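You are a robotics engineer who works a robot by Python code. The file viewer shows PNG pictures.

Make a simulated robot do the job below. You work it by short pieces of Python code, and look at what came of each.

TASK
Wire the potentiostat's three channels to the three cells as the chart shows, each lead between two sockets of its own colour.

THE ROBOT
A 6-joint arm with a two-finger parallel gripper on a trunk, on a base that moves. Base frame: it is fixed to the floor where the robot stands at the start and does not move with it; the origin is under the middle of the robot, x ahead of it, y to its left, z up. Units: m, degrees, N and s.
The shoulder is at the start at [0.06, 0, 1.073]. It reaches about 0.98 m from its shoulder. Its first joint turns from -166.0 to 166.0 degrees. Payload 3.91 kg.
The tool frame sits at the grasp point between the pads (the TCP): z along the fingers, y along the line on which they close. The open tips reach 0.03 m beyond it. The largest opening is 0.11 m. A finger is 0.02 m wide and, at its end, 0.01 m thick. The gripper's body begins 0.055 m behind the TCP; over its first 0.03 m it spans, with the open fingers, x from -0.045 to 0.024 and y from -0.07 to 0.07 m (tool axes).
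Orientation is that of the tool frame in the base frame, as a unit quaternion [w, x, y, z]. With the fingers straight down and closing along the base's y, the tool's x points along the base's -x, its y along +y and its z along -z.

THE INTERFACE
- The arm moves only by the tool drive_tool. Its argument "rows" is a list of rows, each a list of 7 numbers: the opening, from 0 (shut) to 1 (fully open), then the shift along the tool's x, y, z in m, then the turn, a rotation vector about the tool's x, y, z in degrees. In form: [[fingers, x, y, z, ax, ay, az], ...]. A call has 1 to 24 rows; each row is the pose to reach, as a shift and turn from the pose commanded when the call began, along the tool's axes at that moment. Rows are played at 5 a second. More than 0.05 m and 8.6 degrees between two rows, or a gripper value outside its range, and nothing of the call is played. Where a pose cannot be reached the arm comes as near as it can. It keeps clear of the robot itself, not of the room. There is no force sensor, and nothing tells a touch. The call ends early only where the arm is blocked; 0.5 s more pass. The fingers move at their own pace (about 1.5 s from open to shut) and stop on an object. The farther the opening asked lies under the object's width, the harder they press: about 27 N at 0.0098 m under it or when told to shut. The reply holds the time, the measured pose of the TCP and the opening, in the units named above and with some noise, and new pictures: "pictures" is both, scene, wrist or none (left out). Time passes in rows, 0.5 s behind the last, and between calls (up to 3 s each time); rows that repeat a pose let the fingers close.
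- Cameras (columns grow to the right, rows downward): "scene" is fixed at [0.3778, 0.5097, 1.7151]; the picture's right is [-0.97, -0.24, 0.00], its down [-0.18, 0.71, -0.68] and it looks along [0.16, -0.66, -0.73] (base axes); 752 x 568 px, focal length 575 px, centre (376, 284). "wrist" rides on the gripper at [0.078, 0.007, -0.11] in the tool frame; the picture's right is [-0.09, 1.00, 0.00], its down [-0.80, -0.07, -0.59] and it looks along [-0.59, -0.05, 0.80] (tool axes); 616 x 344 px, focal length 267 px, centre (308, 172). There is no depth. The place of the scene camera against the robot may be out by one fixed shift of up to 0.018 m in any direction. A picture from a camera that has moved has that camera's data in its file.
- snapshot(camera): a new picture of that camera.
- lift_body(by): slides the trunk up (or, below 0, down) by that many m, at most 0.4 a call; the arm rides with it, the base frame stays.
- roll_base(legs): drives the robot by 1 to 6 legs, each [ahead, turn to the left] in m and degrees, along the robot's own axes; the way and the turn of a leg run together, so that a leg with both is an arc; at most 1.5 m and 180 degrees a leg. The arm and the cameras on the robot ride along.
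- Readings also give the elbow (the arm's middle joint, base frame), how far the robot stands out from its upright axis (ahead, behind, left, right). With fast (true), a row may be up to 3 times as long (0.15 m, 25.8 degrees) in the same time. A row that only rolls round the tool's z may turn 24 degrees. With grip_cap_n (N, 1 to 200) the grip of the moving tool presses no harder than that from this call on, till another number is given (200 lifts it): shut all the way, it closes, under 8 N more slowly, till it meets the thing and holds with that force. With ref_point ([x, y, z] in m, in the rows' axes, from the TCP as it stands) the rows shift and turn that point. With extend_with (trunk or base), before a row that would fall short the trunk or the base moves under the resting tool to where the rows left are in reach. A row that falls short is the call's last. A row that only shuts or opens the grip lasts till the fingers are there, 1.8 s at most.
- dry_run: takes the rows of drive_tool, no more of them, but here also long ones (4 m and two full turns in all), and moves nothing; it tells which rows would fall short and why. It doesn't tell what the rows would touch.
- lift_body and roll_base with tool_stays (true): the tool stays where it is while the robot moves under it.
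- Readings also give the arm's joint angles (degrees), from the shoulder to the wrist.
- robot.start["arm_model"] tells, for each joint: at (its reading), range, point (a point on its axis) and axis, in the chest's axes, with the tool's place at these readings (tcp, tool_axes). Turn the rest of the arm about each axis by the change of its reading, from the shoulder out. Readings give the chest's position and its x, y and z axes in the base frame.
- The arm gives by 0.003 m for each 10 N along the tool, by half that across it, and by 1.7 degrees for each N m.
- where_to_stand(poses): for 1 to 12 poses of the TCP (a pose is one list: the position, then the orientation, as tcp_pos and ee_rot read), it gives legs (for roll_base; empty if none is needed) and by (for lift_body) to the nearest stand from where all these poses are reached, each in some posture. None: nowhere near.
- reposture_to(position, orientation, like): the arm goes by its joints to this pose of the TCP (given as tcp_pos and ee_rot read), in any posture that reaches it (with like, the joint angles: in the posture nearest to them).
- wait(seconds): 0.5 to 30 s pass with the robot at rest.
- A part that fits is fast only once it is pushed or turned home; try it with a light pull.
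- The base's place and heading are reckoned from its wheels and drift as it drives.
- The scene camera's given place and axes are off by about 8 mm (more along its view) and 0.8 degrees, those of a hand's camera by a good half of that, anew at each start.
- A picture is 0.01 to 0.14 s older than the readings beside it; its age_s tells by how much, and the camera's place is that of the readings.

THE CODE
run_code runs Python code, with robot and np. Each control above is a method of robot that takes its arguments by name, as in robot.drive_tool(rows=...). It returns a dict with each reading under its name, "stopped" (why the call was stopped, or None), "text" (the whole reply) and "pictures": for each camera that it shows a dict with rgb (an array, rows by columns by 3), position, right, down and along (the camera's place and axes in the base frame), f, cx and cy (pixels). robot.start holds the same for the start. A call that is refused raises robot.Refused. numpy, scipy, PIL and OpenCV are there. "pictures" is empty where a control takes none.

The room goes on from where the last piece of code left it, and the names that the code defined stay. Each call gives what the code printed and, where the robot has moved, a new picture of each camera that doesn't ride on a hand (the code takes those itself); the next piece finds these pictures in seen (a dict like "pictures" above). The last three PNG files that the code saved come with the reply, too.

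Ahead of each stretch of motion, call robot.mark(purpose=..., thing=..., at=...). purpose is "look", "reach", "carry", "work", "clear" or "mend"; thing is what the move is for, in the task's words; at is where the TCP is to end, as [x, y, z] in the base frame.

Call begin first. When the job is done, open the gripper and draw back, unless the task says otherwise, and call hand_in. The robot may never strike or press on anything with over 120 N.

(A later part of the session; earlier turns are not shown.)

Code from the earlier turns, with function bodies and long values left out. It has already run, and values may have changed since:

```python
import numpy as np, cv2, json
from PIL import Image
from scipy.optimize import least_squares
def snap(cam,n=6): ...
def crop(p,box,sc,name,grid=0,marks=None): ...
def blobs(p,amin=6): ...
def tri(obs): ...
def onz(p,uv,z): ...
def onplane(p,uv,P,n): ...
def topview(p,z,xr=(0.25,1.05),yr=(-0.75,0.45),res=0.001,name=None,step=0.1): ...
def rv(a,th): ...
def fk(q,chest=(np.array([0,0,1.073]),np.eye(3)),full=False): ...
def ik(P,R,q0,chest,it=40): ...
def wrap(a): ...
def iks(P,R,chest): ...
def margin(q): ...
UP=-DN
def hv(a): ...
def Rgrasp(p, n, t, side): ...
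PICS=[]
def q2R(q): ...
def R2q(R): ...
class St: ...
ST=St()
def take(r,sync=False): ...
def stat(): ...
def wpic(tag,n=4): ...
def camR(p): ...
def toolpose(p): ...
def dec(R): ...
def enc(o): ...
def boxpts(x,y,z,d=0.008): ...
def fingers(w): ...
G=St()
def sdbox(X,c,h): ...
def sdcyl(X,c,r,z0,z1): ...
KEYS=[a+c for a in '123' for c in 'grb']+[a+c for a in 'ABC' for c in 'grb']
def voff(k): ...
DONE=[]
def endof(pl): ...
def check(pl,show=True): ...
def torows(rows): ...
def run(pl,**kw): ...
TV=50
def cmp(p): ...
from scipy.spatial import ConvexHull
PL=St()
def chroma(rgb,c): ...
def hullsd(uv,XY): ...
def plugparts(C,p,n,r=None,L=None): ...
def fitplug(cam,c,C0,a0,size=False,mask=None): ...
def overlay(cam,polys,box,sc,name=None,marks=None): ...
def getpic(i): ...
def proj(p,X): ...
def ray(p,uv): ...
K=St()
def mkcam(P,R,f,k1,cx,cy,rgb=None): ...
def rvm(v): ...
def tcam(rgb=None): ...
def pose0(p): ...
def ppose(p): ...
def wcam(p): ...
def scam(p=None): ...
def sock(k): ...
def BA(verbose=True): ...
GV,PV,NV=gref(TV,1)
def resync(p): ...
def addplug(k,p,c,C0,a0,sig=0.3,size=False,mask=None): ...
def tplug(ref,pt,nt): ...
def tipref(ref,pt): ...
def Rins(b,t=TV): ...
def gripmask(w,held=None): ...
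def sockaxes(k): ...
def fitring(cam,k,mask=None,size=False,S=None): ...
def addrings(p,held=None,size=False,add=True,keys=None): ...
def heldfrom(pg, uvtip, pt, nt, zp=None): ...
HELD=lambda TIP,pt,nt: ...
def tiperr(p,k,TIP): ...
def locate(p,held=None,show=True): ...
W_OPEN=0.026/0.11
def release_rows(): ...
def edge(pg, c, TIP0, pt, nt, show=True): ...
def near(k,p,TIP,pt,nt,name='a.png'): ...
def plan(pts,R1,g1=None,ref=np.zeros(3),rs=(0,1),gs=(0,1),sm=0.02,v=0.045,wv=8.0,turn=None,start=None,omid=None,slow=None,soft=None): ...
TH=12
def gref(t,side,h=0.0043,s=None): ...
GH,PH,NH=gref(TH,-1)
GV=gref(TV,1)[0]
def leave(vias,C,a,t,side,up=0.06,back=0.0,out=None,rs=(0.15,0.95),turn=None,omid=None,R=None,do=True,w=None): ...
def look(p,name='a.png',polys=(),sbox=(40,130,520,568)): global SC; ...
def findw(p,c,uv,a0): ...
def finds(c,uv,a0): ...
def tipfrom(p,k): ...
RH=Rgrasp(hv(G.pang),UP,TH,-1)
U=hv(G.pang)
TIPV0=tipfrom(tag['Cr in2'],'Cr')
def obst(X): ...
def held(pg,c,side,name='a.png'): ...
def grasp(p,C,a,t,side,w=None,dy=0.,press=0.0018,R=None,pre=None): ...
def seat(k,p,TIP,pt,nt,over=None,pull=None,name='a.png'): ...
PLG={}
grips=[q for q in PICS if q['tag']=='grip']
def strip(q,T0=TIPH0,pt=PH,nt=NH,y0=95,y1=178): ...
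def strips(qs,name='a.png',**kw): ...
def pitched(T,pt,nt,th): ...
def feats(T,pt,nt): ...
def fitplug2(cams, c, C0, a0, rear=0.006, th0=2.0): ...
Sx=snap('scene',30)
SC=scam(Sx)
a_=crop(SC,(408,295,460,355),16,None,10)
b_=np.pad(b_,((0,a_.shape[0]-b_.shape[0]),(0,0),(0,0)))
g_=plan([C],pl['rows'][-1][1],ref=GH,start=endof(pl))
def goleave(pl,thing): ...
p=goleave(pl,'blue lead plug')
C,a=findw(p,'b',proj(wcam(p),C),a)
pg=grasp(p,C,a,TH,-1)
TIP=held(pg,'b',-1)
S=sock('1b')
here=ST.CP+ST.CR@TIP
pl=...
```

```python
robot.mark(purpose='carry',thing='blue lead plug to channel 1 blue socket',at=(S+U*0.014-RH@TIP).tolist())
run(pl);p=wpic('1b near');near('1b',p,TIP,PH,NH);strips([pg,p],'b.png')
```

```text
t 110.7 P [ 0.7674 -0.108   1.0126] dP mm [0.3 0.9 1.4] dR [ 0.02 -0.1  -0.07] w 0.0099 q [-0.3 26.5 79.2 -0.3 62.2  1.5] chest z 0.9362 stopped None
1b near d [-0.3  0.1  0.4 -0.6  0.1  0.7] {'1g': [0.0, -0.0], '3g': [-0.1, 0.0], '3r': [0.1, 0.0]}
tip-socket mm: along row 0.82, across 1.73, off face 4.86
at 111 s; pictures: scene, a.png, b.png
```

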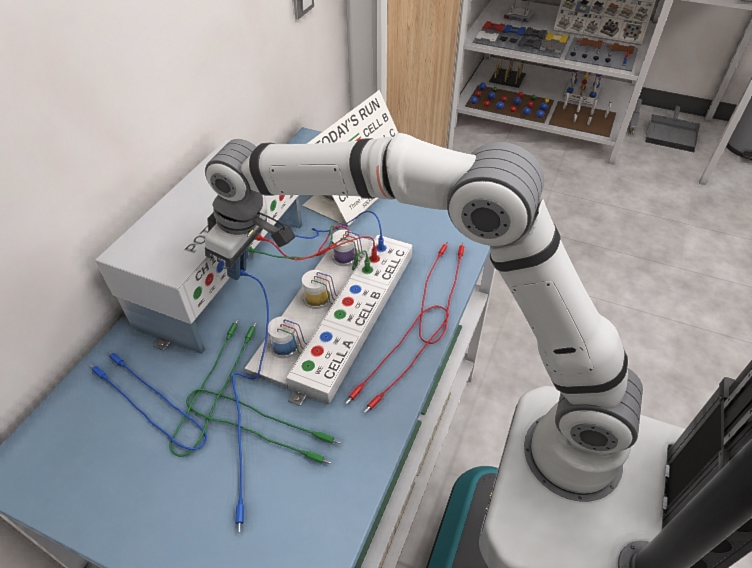

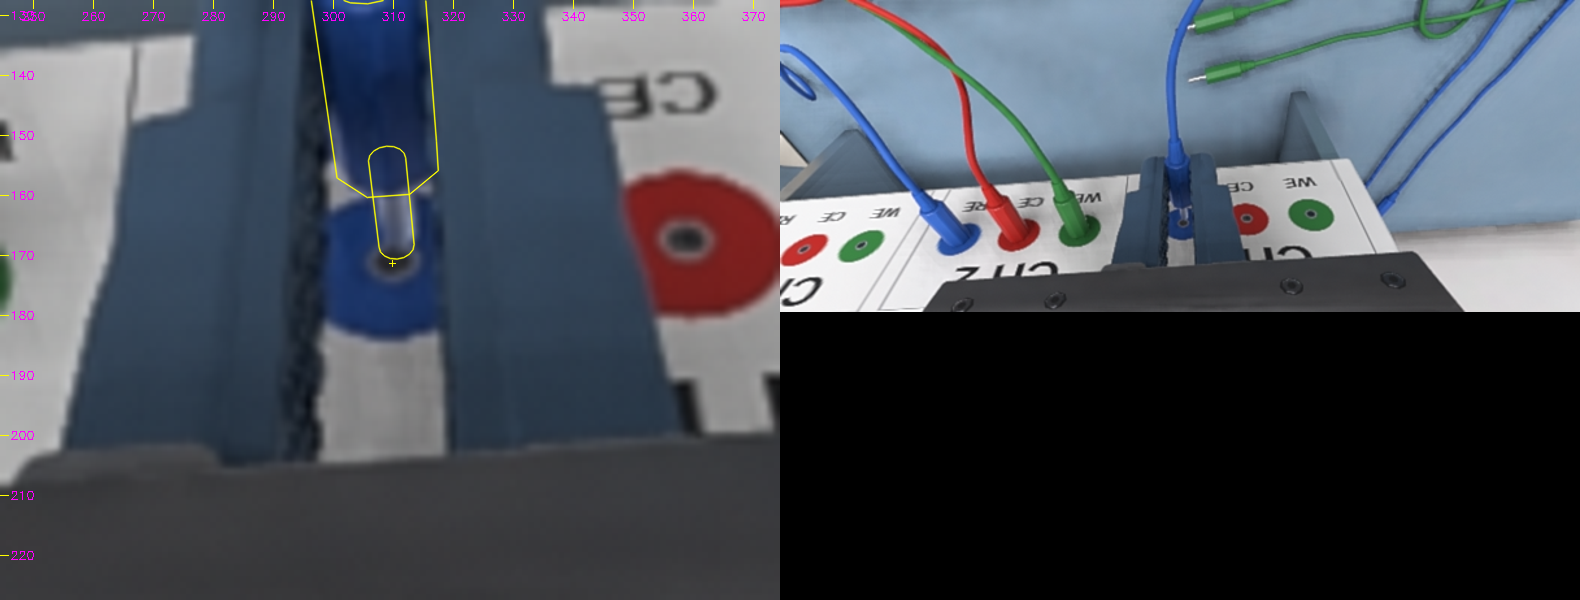

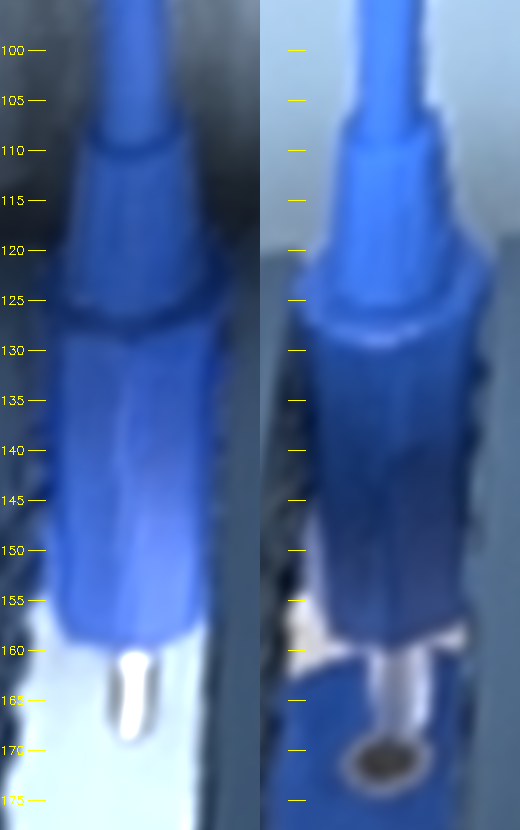

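```python
def plugmask(cam):
    m=np.zeros(cam['rgb'].shape[:2],np.uint8)
    for k in DONE:
        e1,e2,n=sockaxes(k);parts=plugparts(sock(k)+n*PL.L/2,-n,e2,r=0.0058)[:3]
        for h in parts:
            if ((h-cam['position'])@cam['along']).min()<0.02: continue
            uv=proj(cam,h);cv2.fillConvexPoly(m,np.round(uv[ConvexHull(uv).vertices]).astype(np.int32),1)
    return cv2.dilate(m,np.ones((5,5),np.uint8))==0
def locate(p,held=None,show=True):
    m0=gripmask(p['w'],held)
    for it in range(3):
        cam=wcam(p);m=m0&plugmask(cam);fs=[]
        for k in KEYS:
            f=fitring(cam,k,m)
            if f and f['q']>0.92 and f['gain']>0.08 and np.abs(f['x'][:2]).max()<8 and f['frac']>0.33: fs.append(f)
        if not fs: print('no rings');return []
        X=np.array([sock(f['k']) for f in fs]);U_=np.array([f['uv'] for f in fs]);sg=np.array([0.15 if f['frac']>0.9 and f['q']>0.97 else 0.3 if f['q']>0.97 and f['frac']>0.45 else 0.6 for f in fs])
        def res(x):
            K.d[p['i']]=x/1e3;return np.r_[((proj(wcam(p),X)-U_)/sg[:,None]).ravel(),x[:3]/1.0,x[3:]/1.2]
        o=least_squares(res,K.d.get(p['i'],np.zeros(6))*1e3,loss='soft_l1',f_scale=1.5);res(o.x)
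        if it>0 and np.median(np.abs([f['x'][:2] for f in fs]))<0.5: break
    if show: print(p['tag'],'d',np.round(o.x,1),{f['k']:np.round(e,1).tolist() for f,e in zip(fs,proj(wcam(p),X)-U_)})
    return fs
locate(p,HELD(TIP,PH,NH));d=tiperr(p,'1b',TIP)
assert abs(d[2]-0.0017)<0.0005
ok=seat('1b',p,TIP,PH,NH)
SC=scam(snap('scene',10));C,a=finds('b',(239,514),110)
pl=leave([np.array([0.72,0.03,1.04]),C-hv(a)*0.06+UP*0.12],C,a,TV,1,up=0.055,back=0.03,out=UP*0.05-U*0.02)
g_=plan([C],pl['rows'][-1][1],ref=GV,start=endof(pl));check(g_);
```

```text
1b near d [-0.3  0.1  0.4 -0.6  0.1  0.8] {'1g': [0.0, -0.0], '1r': [-0.2, -0.1], '3g': [-0.1, 0.0], '3r': [0.1, 0.0]}
tip-socket mm: along row 0.81, across 1.72, off face 4.86
t 112.9 P [ 0.7852 -0.1126  1.0108] dP mm [-4.3  0.3 -0.3] dR [0.16 0.35 0.05] w 0.0099 q [-0.1 29.9 74.  -0.1 64.6  1.2] chest z 0.935 stopped None
tip-socket mm: along row -0.08, across -0.08, off face -14.00
t 113.7 P [ 0.7849 -0.1124  1.0104] dP mm [ 0.4 -0.4 -0.7] dR [-0.1  -0.21 -0.09] w 0.0099 q [-0.2 29.2 75.1 -0.3 63.4  1.5] chest z 0.9355 stopped None
tip-socket mm: along row -0.07, across -0.04, off face -13.99
SEATED
scene [0.6495 0.2351 0.8554] 112.2 0.929
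rows 14 turn 0 margin 32 err 0.0000 min|j6| 66 dq [2, 3, 3, 5, 3, 6] qend [-15, 34, 92, 49, 79, 53] close: {'f:pot': 14, 'f:plugs': 10}
rows 3 turn 0 margin 38 err 0.0000 min|j6| 72 dq [1, 2, 2, 1, 3, 2] qend [-18, 37, 96, 51, 72, 49] close: {'f:table': 1}
at 114 s; pictures: scene, a.png
```

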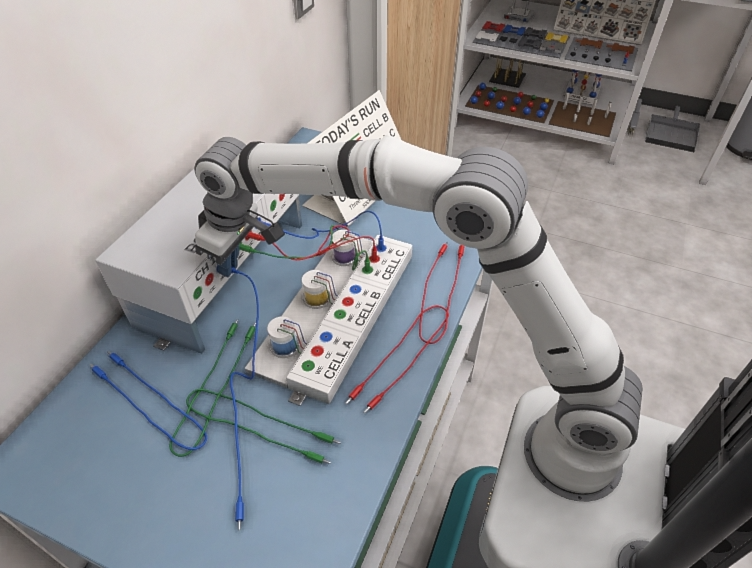

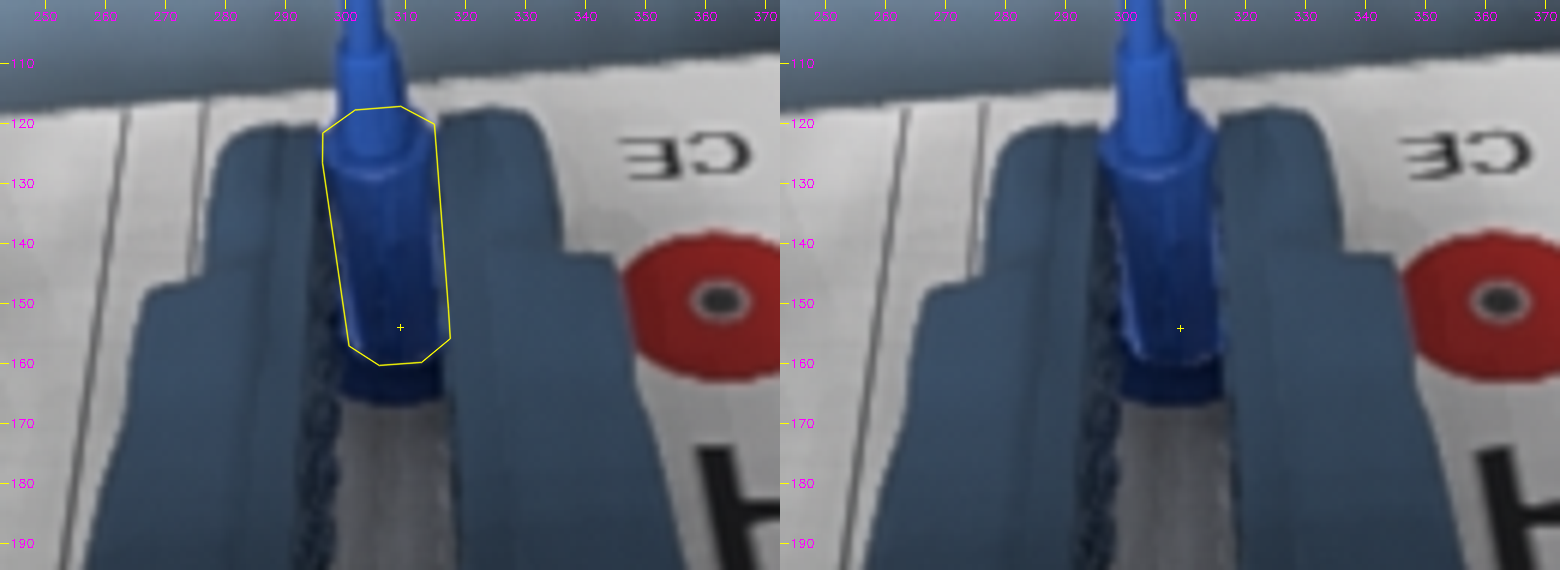

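```python
p=goleave(pl,'blue lead second plug')
C1,a1=findw(p,'b',proj(wcam(p),C),a)
overlay(wcam(p),plugparts(C1,hv(a1),UP),(220,70,400,210),5,'c.png')
assert np.linalg.norm(C1-C)<0.004 and abs(a1-a)<4
pg=grasp(p,C1,a1,TV,1)
TIP=held(pg,'b',1);strips([PICS[4],grips[0],pg],'b.png',T0=TIPV0,pt=PV,nt=NV,y0=95,y1=185)
```

```text
t 115.4 P [ 0.7471 -0.0643  1.0642] dP mm [-0.4 -1.6  0.3] dR [-0.01  0.04  0.06] w 0.0261 q [-3.4 23.2 76.1  2.5 71.4  8.3] chest z 0.9355 stopped None
t 118.2 P [0.6683 0.1887 0.932 ] dP mm [-0.  -0.2 -0.7] dR [-0.25  0.08 -0.06] w 0.0261 q [-14.7  33.7  91.6  48.2  78.8  53.1] chest z 0.9355 stopped None
wrist [0.649  0.2374 0.8554] 111.7 0.933
rows 3 turn 0 margin 38 err 0.0000 min|j6| 73 dq [2, 1, 2, 1, 3, 1] qend [-18, 35, 95, 51, 73, 51] close: {'f:table': 19}
rows 3 turn 0 margin 42 err 0.0000 min|j6| 72 dq [0, 1, 0, 0, 1, 1] qend [-18, 37, 96, 52, 72, 49] close: {'f:table': -1}
t 120.4 P [0.6588 0.2184 0.8768] dP mm [ 1.5 -0.2  0.4] dR [-0.03 -0.07  0.02] w 0.0099 q [-17.6  37.2  95.4  51.7  72.   48.9] chest z 0.9355 stopped None
corner height over table mm -0.3
axial shift mm 2.5 w 0.0099
at 120 s; pictures: scene, c.png, a.png, b.png
```

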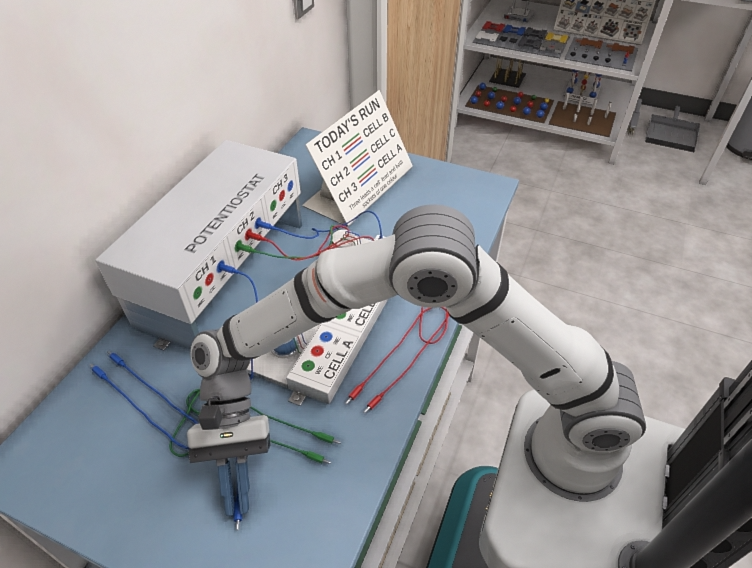

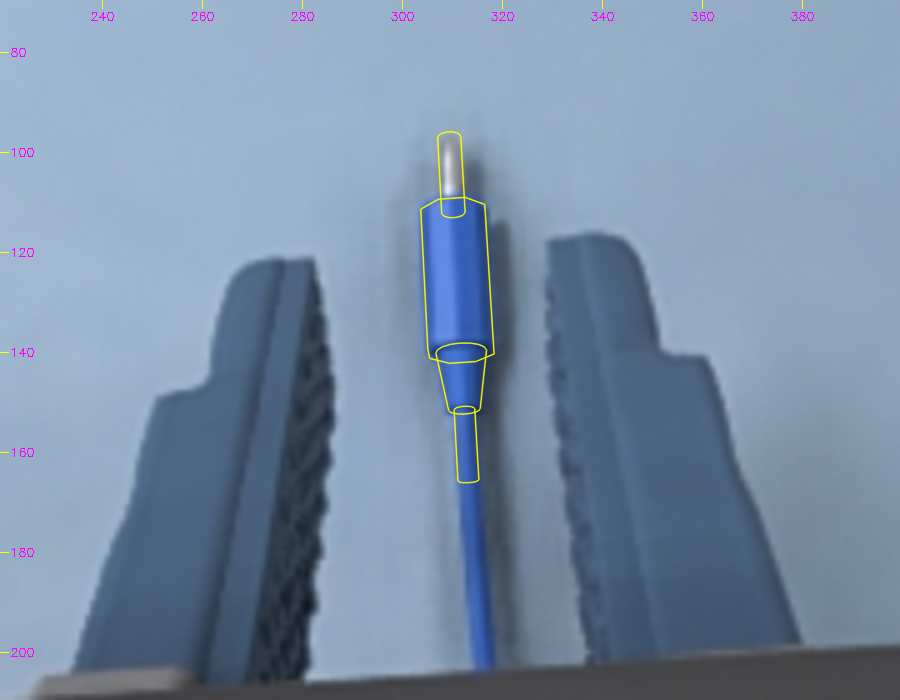

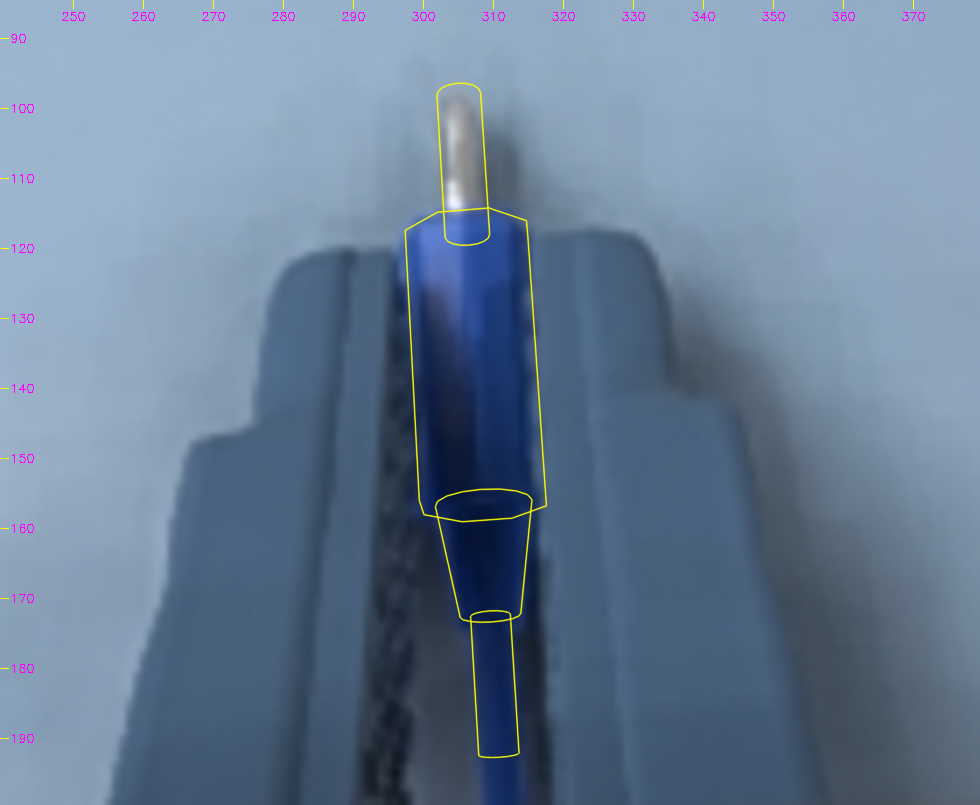

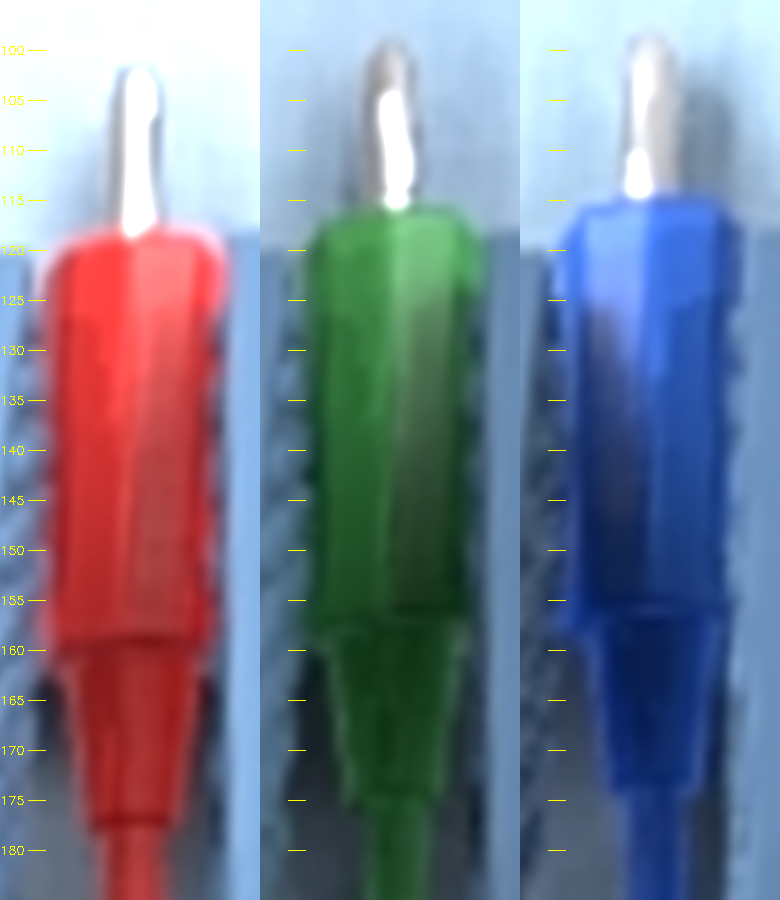

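```python
S=sock('Bb');RI=Rins(G.ang+10);here=ST.CP+ST.CR@TIP
pl=plan([here+UP*0.12-hv(a)*0.06,np.array([0.70,-0.03,1.08]),np.array([0.69,-0.20,1.11]),S+UP*0.13+hv(G.ang)*0.025,S+UP*0.045,S+UP*0.005],RI,ref=TIP,rs=(0.05,0.8),slow=0.009,v=0.048,wv=8.3);check(pl)
g_=plan([S-UP*0.018],RI,ref=TIP,start=endof(pl),v=0.005);check(g_)
assert np.abs(pl['Q'][:,4]).min()>15
robot.mark(purpose='carry',thing='blue lead plug to cell B blue socket',at=(S-UP*0.014-RI@TIP).tolist())
run(pl);p=wpic('Bb near');near('Bb',p,TIP,PV,NV);strips([pg,p],'b.png',T0=TIPV0,pt=PV,nt=NV,y0=85,y1=185)
```

```text
rows 21 turn 0 margin 14 err 0.0000 min|j6| 23 dq [4, 4, 11, 10, 9, 12] qend [25, 2, 133, 67, 23, -92] close: {'f:table': 20, 'f:panel': 24}
rows 6 turn 0 margin 12 err 0.0000 min|j6| 22 dq [0, 1, 0, 2, 0, 2] qend [25, 5, 135, 77, 22, -103] close: {'f:panel': 1}
t 125.2 P [ 0.5643 -0.204   0.9378] dP mm [-1.4 -0.1 -0.7] dR [-0.18  0.23 -0.04] w 0.0099 q [ 25.    2.1 133.4  66.2  22.7 -91.7] chest z 0.9355 stopped None
Bb near d [ 0.1 -0.2 -0.9 -0.6  0.1  0.1] {'Ag': [-0.1, -0.2], 'Ar': [-0.1, -0.1], 'Ab': [-0.0, -0.0], 'Bg': [0.1, 0.0], 'Br': [-0.0, 0.0], 'Bb': [0.0, 0.0]}
tip-socket mm: along row -1.04, across -0.67, off face 4.43
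at 125 s; pictures: scene, a.png, b.png
```

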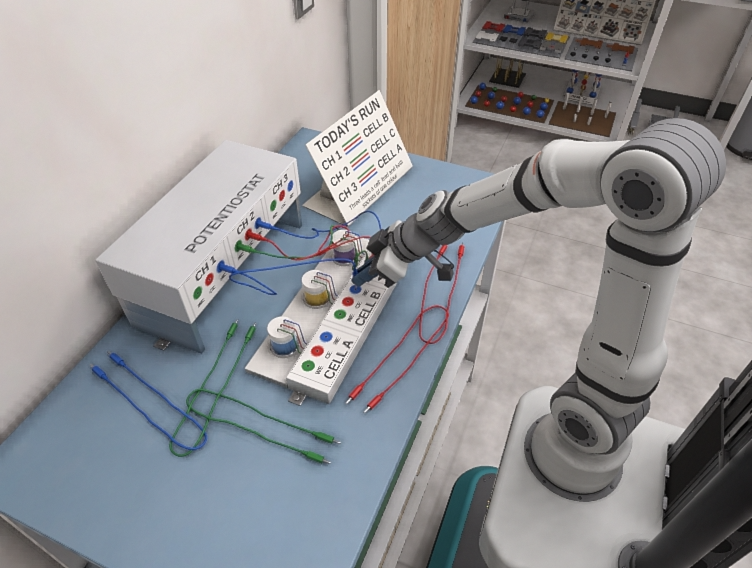

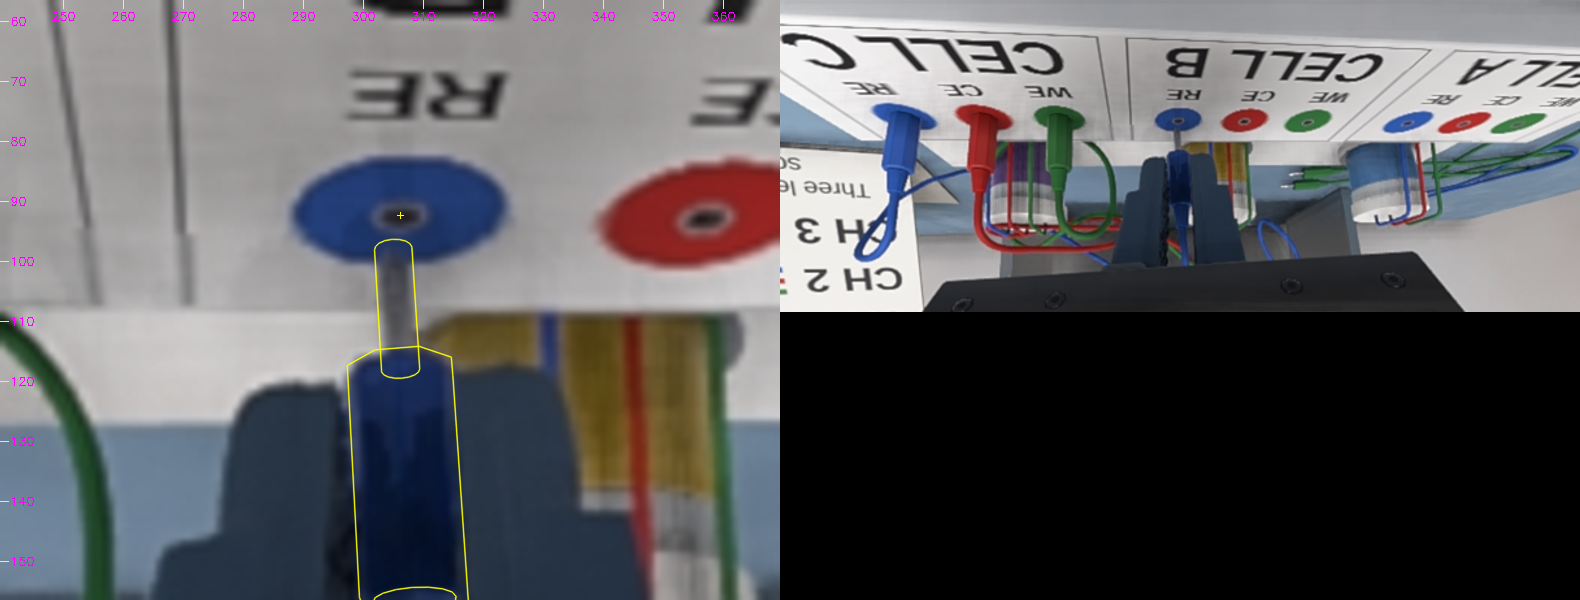

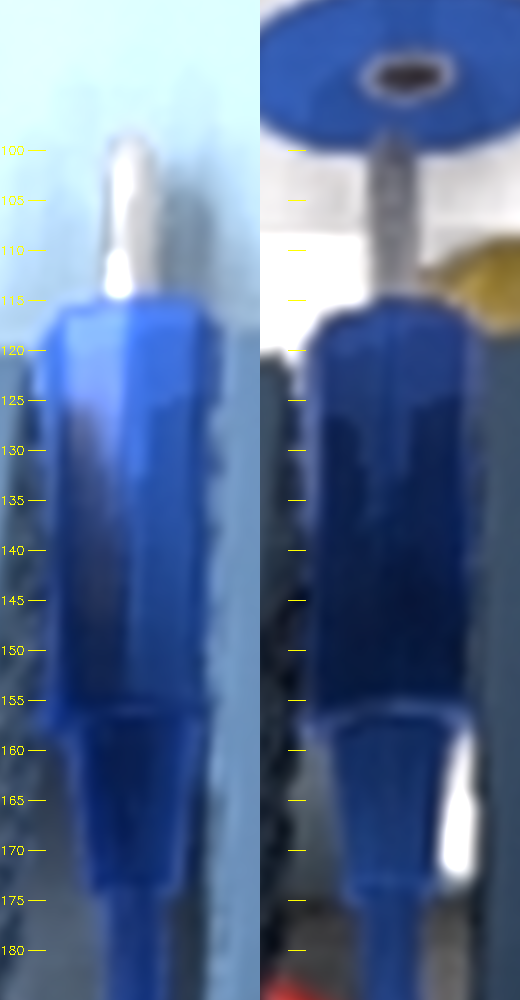

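```python
ok=seat('Bb',p,TIP,PV,NV)
SC=scam(snap('scene',16))
topview(SC,0.852,xr=(0.42,1.08),yr=(-0.2,0.46),res=0.00055,name='s.png',step=0.05)
print(onz(SC,(0,512),0.85),onz(SC,(80,567),0.85),onz(SC,(358,567),0.85),onz(SC,(0,446),0.85))
```

```text
t 127.2 P [ 0.5655 -0.204   0.9197] dP mm [-0.3 -0.3  4.7] dR [-0.57 -0.35 -0.31] w 0.0099 q [  24.8    4.3  135.1   76.6   21.1 -102.6] chest z 0.9355 stopped None
tip-socket mm: along row -0.06, across 0.09, off face -14.25
t 127.9 P [ 0.566  -0.2041  0.92  ] dP mm [ 0.2 -0.4 -1. ] dR [-0.35  0.38 -0.23] w 0.0099 q [ 24.7   4.1 134.8  73.8  21.1 -99.6] chest z 0.9351 stopped None
tip-socket mm: along row 0.02, across 0.12, off face -14.33
SEATED
[0.9932 0.3139 0.85  ] [0.8353 0.3554 0.85  ] [0.4608 0.2691 0.85  ] [1.0633 0.2225 0.85  ]
at 128 s; pictures: scene, a.png, s.png
```

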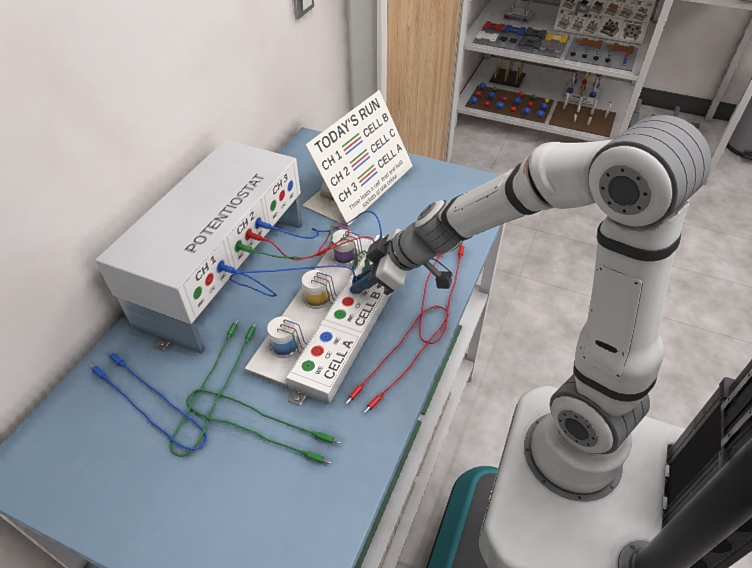

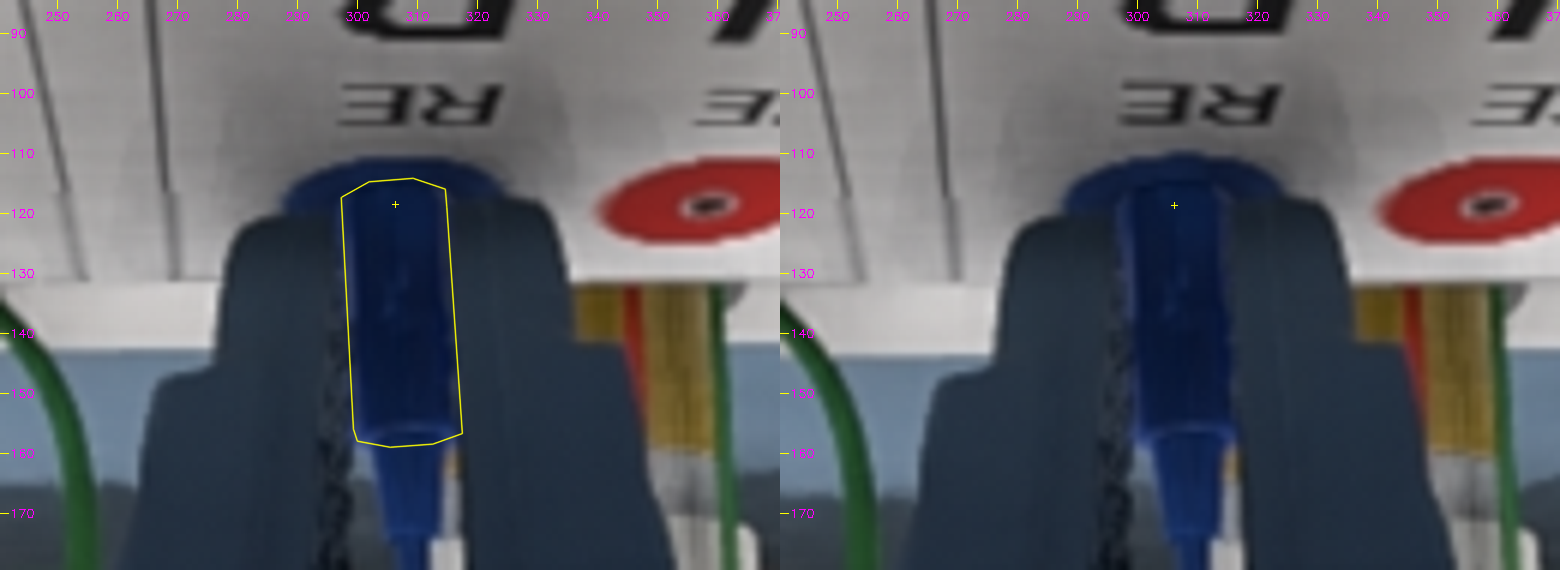

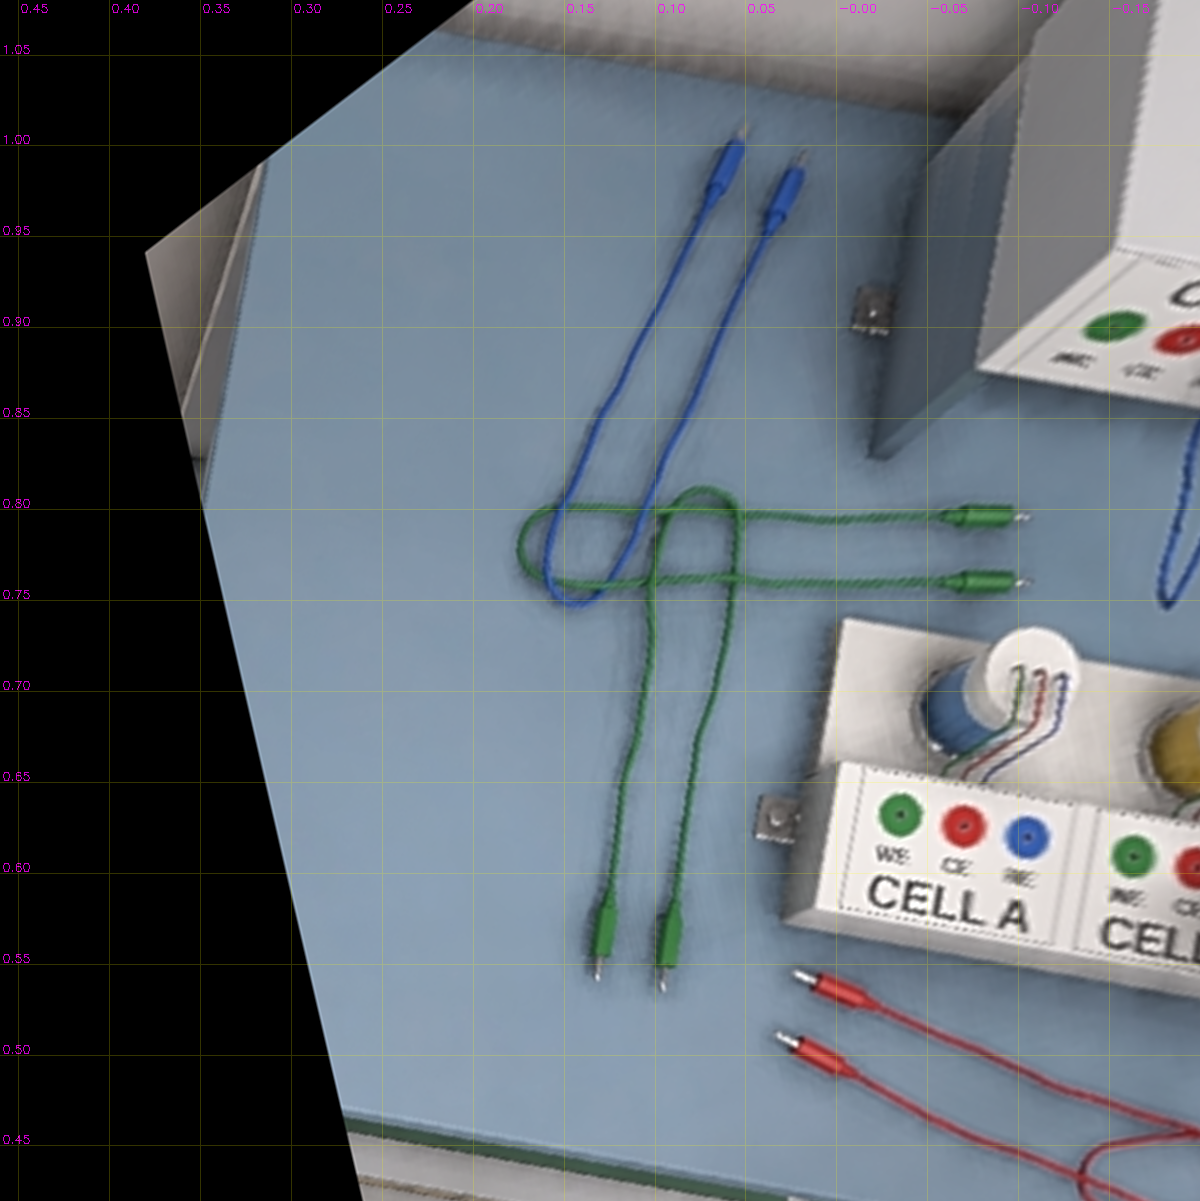

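```python
Cc=np.array([0.8005,0.129,0.852]);Rc=enc([0,0,np.radians(90)]);TIPS=np.array([0,0,0.03])
here=ST.CP+ST.CR@TIPS
pl=plan([here-ST.CR[:,2]*0.07+UP*0.02,np.array([0.64,0.0,1.03]),Cc+np.array([-0.02,-0.005,0.12]),Cc+UP*0.045],Rc,0.017/0.11,ref=TIPS,rs=(0.15,0.95),gs=(0.4,0.9),start=(ST.CP,ST.CR,W_OPEN,ST.q),soft=0.015);check(pl);pl['end']=Cc-Rc@TIPS
g_=plan([Cc-UP*0.003],Rc,ref=TIPS,start=endof(pl));check(g_)
Rl=enc([0,-np.radians(48),np.radians(90)]);print(Rl[:,2])
l_=plan([Cc+np.array([0,0.03,0.06]),np.array([0.81,0.22,1.05]),np.array([0.82,0.27,1.25])],Rl,ref=TIPS,start=endof(g_),rs=(0.25,1),v=0.035);check(l_);print(np.round(l_['Q']).astype(int).T)
p=goleave(pl,'green lead cord')
cam=wcam(p);crop(p,(150,0,470,200),4.5,'a.png',20,[proj(cam,Cc)]+[proj(cam,Cc+[sx*x,y,0]) for sx in(-1,1) for x in(.0085,.019) for y in(-.01,.01)]);
```

```text
rows 17 turn 0 margin 12 err 0.0000 min|j6| 23 dq [9, 7, 9, 14, 5, 14] qend [-21, 42, 65, 0, 73, -78] close: {'f:panel': 23, 'f:plugs': 8}
rows 3 turn 0 margin 44 err 0.0000 min|j6| 67 dq [0, 1, 2, 0, 3, 0] qend [-21, 44, 69, 0, 67, -78] close: {'f:table': -1}
[ 0.7431 -0.     -0.6691]
rows 13 turn 0 margin 33 err 0.0000 min|j6| 63 dq [2, 3, 5, 4, 5, 2] qend [-39, 28, 46, -24, 64, -58] close: {'f:table': 15}
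[[-22 -23 -24 -26 -27 -29 -31 -32 -34 -36 -37 -38 -39]
 [ 44  43  43  43  41  38  36  33  30  28  27  27  28]
 [ 67  63  58  54  53  53  54  55  55  55  53  49  46]
 [  0   0   0   0  -2  -4  -6 -10 -13 -17 -21 -23 -24]
 [ 69  73  78  82  81  78  75  71  68  65  63  63  64]
 [-77 -76 -74 -73 -71 -70 -67 -65 -63 -61 -59 -58 -58]]
t 129.4 P [ 0.5318 -0.1862  0.9979] dP mm [1.6 1.4 0.5] dR [ 0.14  0.15 -0.04] w 0.0258 q [ 25.6  -8.7 133.5  46.4  29.6 -71.8] chest z 0.9353 stopped None
t 132.7 P [0.7998 0.1303 0.9279] dP mm [-0.7  1.3  0.9] dR [ 0.16 -0.   -0.08] w 0.0171 q [-21.5  42.7  64.3   0.1  73.  -77.4] chest z 0.9353 stopped None
at 133 s; pictures: scene, a.png
```

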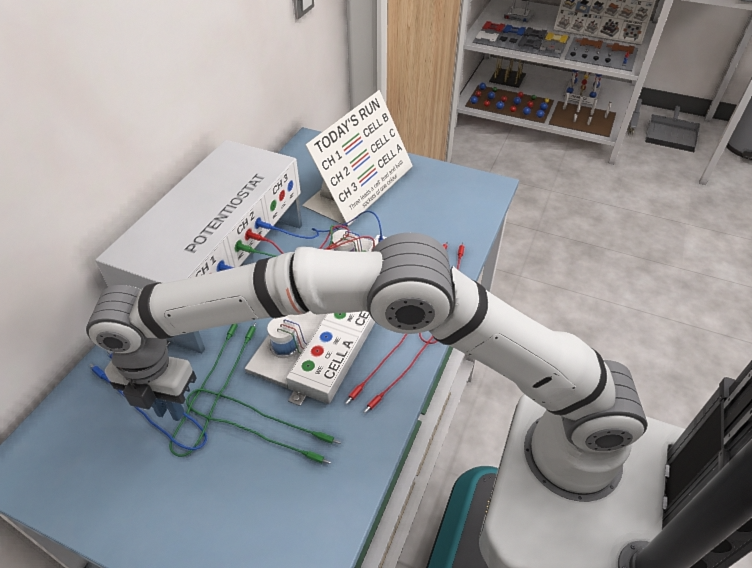

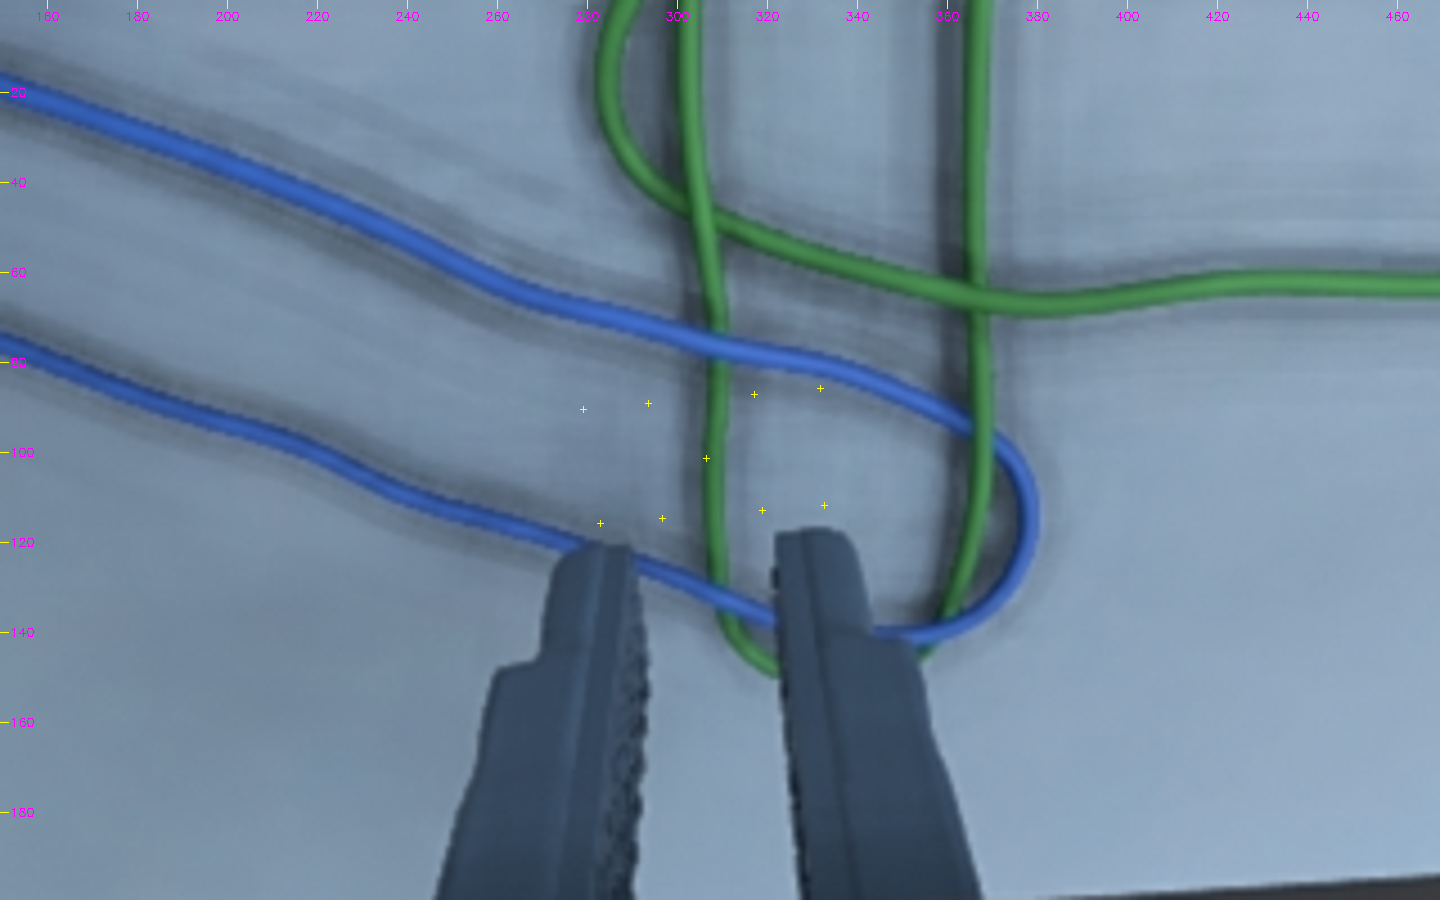

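```python
Cc=onz(cam,(308.3,101.5),0.852);print(Cc)
sh=ppose(p)[0]-ST.CP;sh[2]*=0.5
g_=plan([np.r_[Cc[:2],0.849]-sh],Rc,ref=TIPS,v=0.03,slow=0.006);check(g_)
run(g_['rows']+[(g_['rows'][-1][0],Rc,0.0)]);pg=wpic('cord grip')
a_=crop(pg,(150,0,470,200),4,None,20)
print(pg['w'])
Image.fromarray(a_).save('a.png')
if 0.0012<pg['w']<0.005:
    l_=plan([Cc+np.array([0,0.005,0.07]),np.array([0.81,0.19,1.05]),np.array([0.82,0.26,1.25])],Rl,ref=TIPS,rs=(0.25,1),v=0.03);check(l_)
    robot.mark(purpose='work',thing='green lead, drawn out of the woven leads',at=l_['rows'][-1][0].tolist())
    run(l_['rows'][:8]);p=wpic('cord lift');look(p,'b.png',sbox=(0,230,400,568))
```

```text
[0.7992 0.1293 0.852 ]
rows 4 turn 0 margin 44 err 0.0000 min|j6| 67 dq [0, 1, 2, 0, 2, 0] qend [-21, 44, 69, 0, 67, -78] close: {'f:table': -1}
t 134.6 P [0.7998 0.1279 0.8802] dP mm [0.6 0.5 1.4] dR [ 0.08  0.08 -0.16] w 0.0023 q [-21.3  44.4  68.7   0.1  66.9 -77.5] chest z 0.9353 stopped None
0.0023
rows 15 turn 0 margin 34 err 0.0000 min|j6| 62 dq [2, 2, 5, 3, 5, 2] qend [-38, 27, 48, -24, 63, -58] close: {'f:table': 14}
t 136.7 P [0.8022 0.1948 1.0896] dP mm [0.4 1.4 0.4] dR [-0.15  0.   -0.1 ] w 0.0023 q [-28.5  34.3  55.   -5.8  75.1 -69.6] chest z 0.9353 stopped None
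at 138 s; pictures: scene, a.png, b.png, s.png
```

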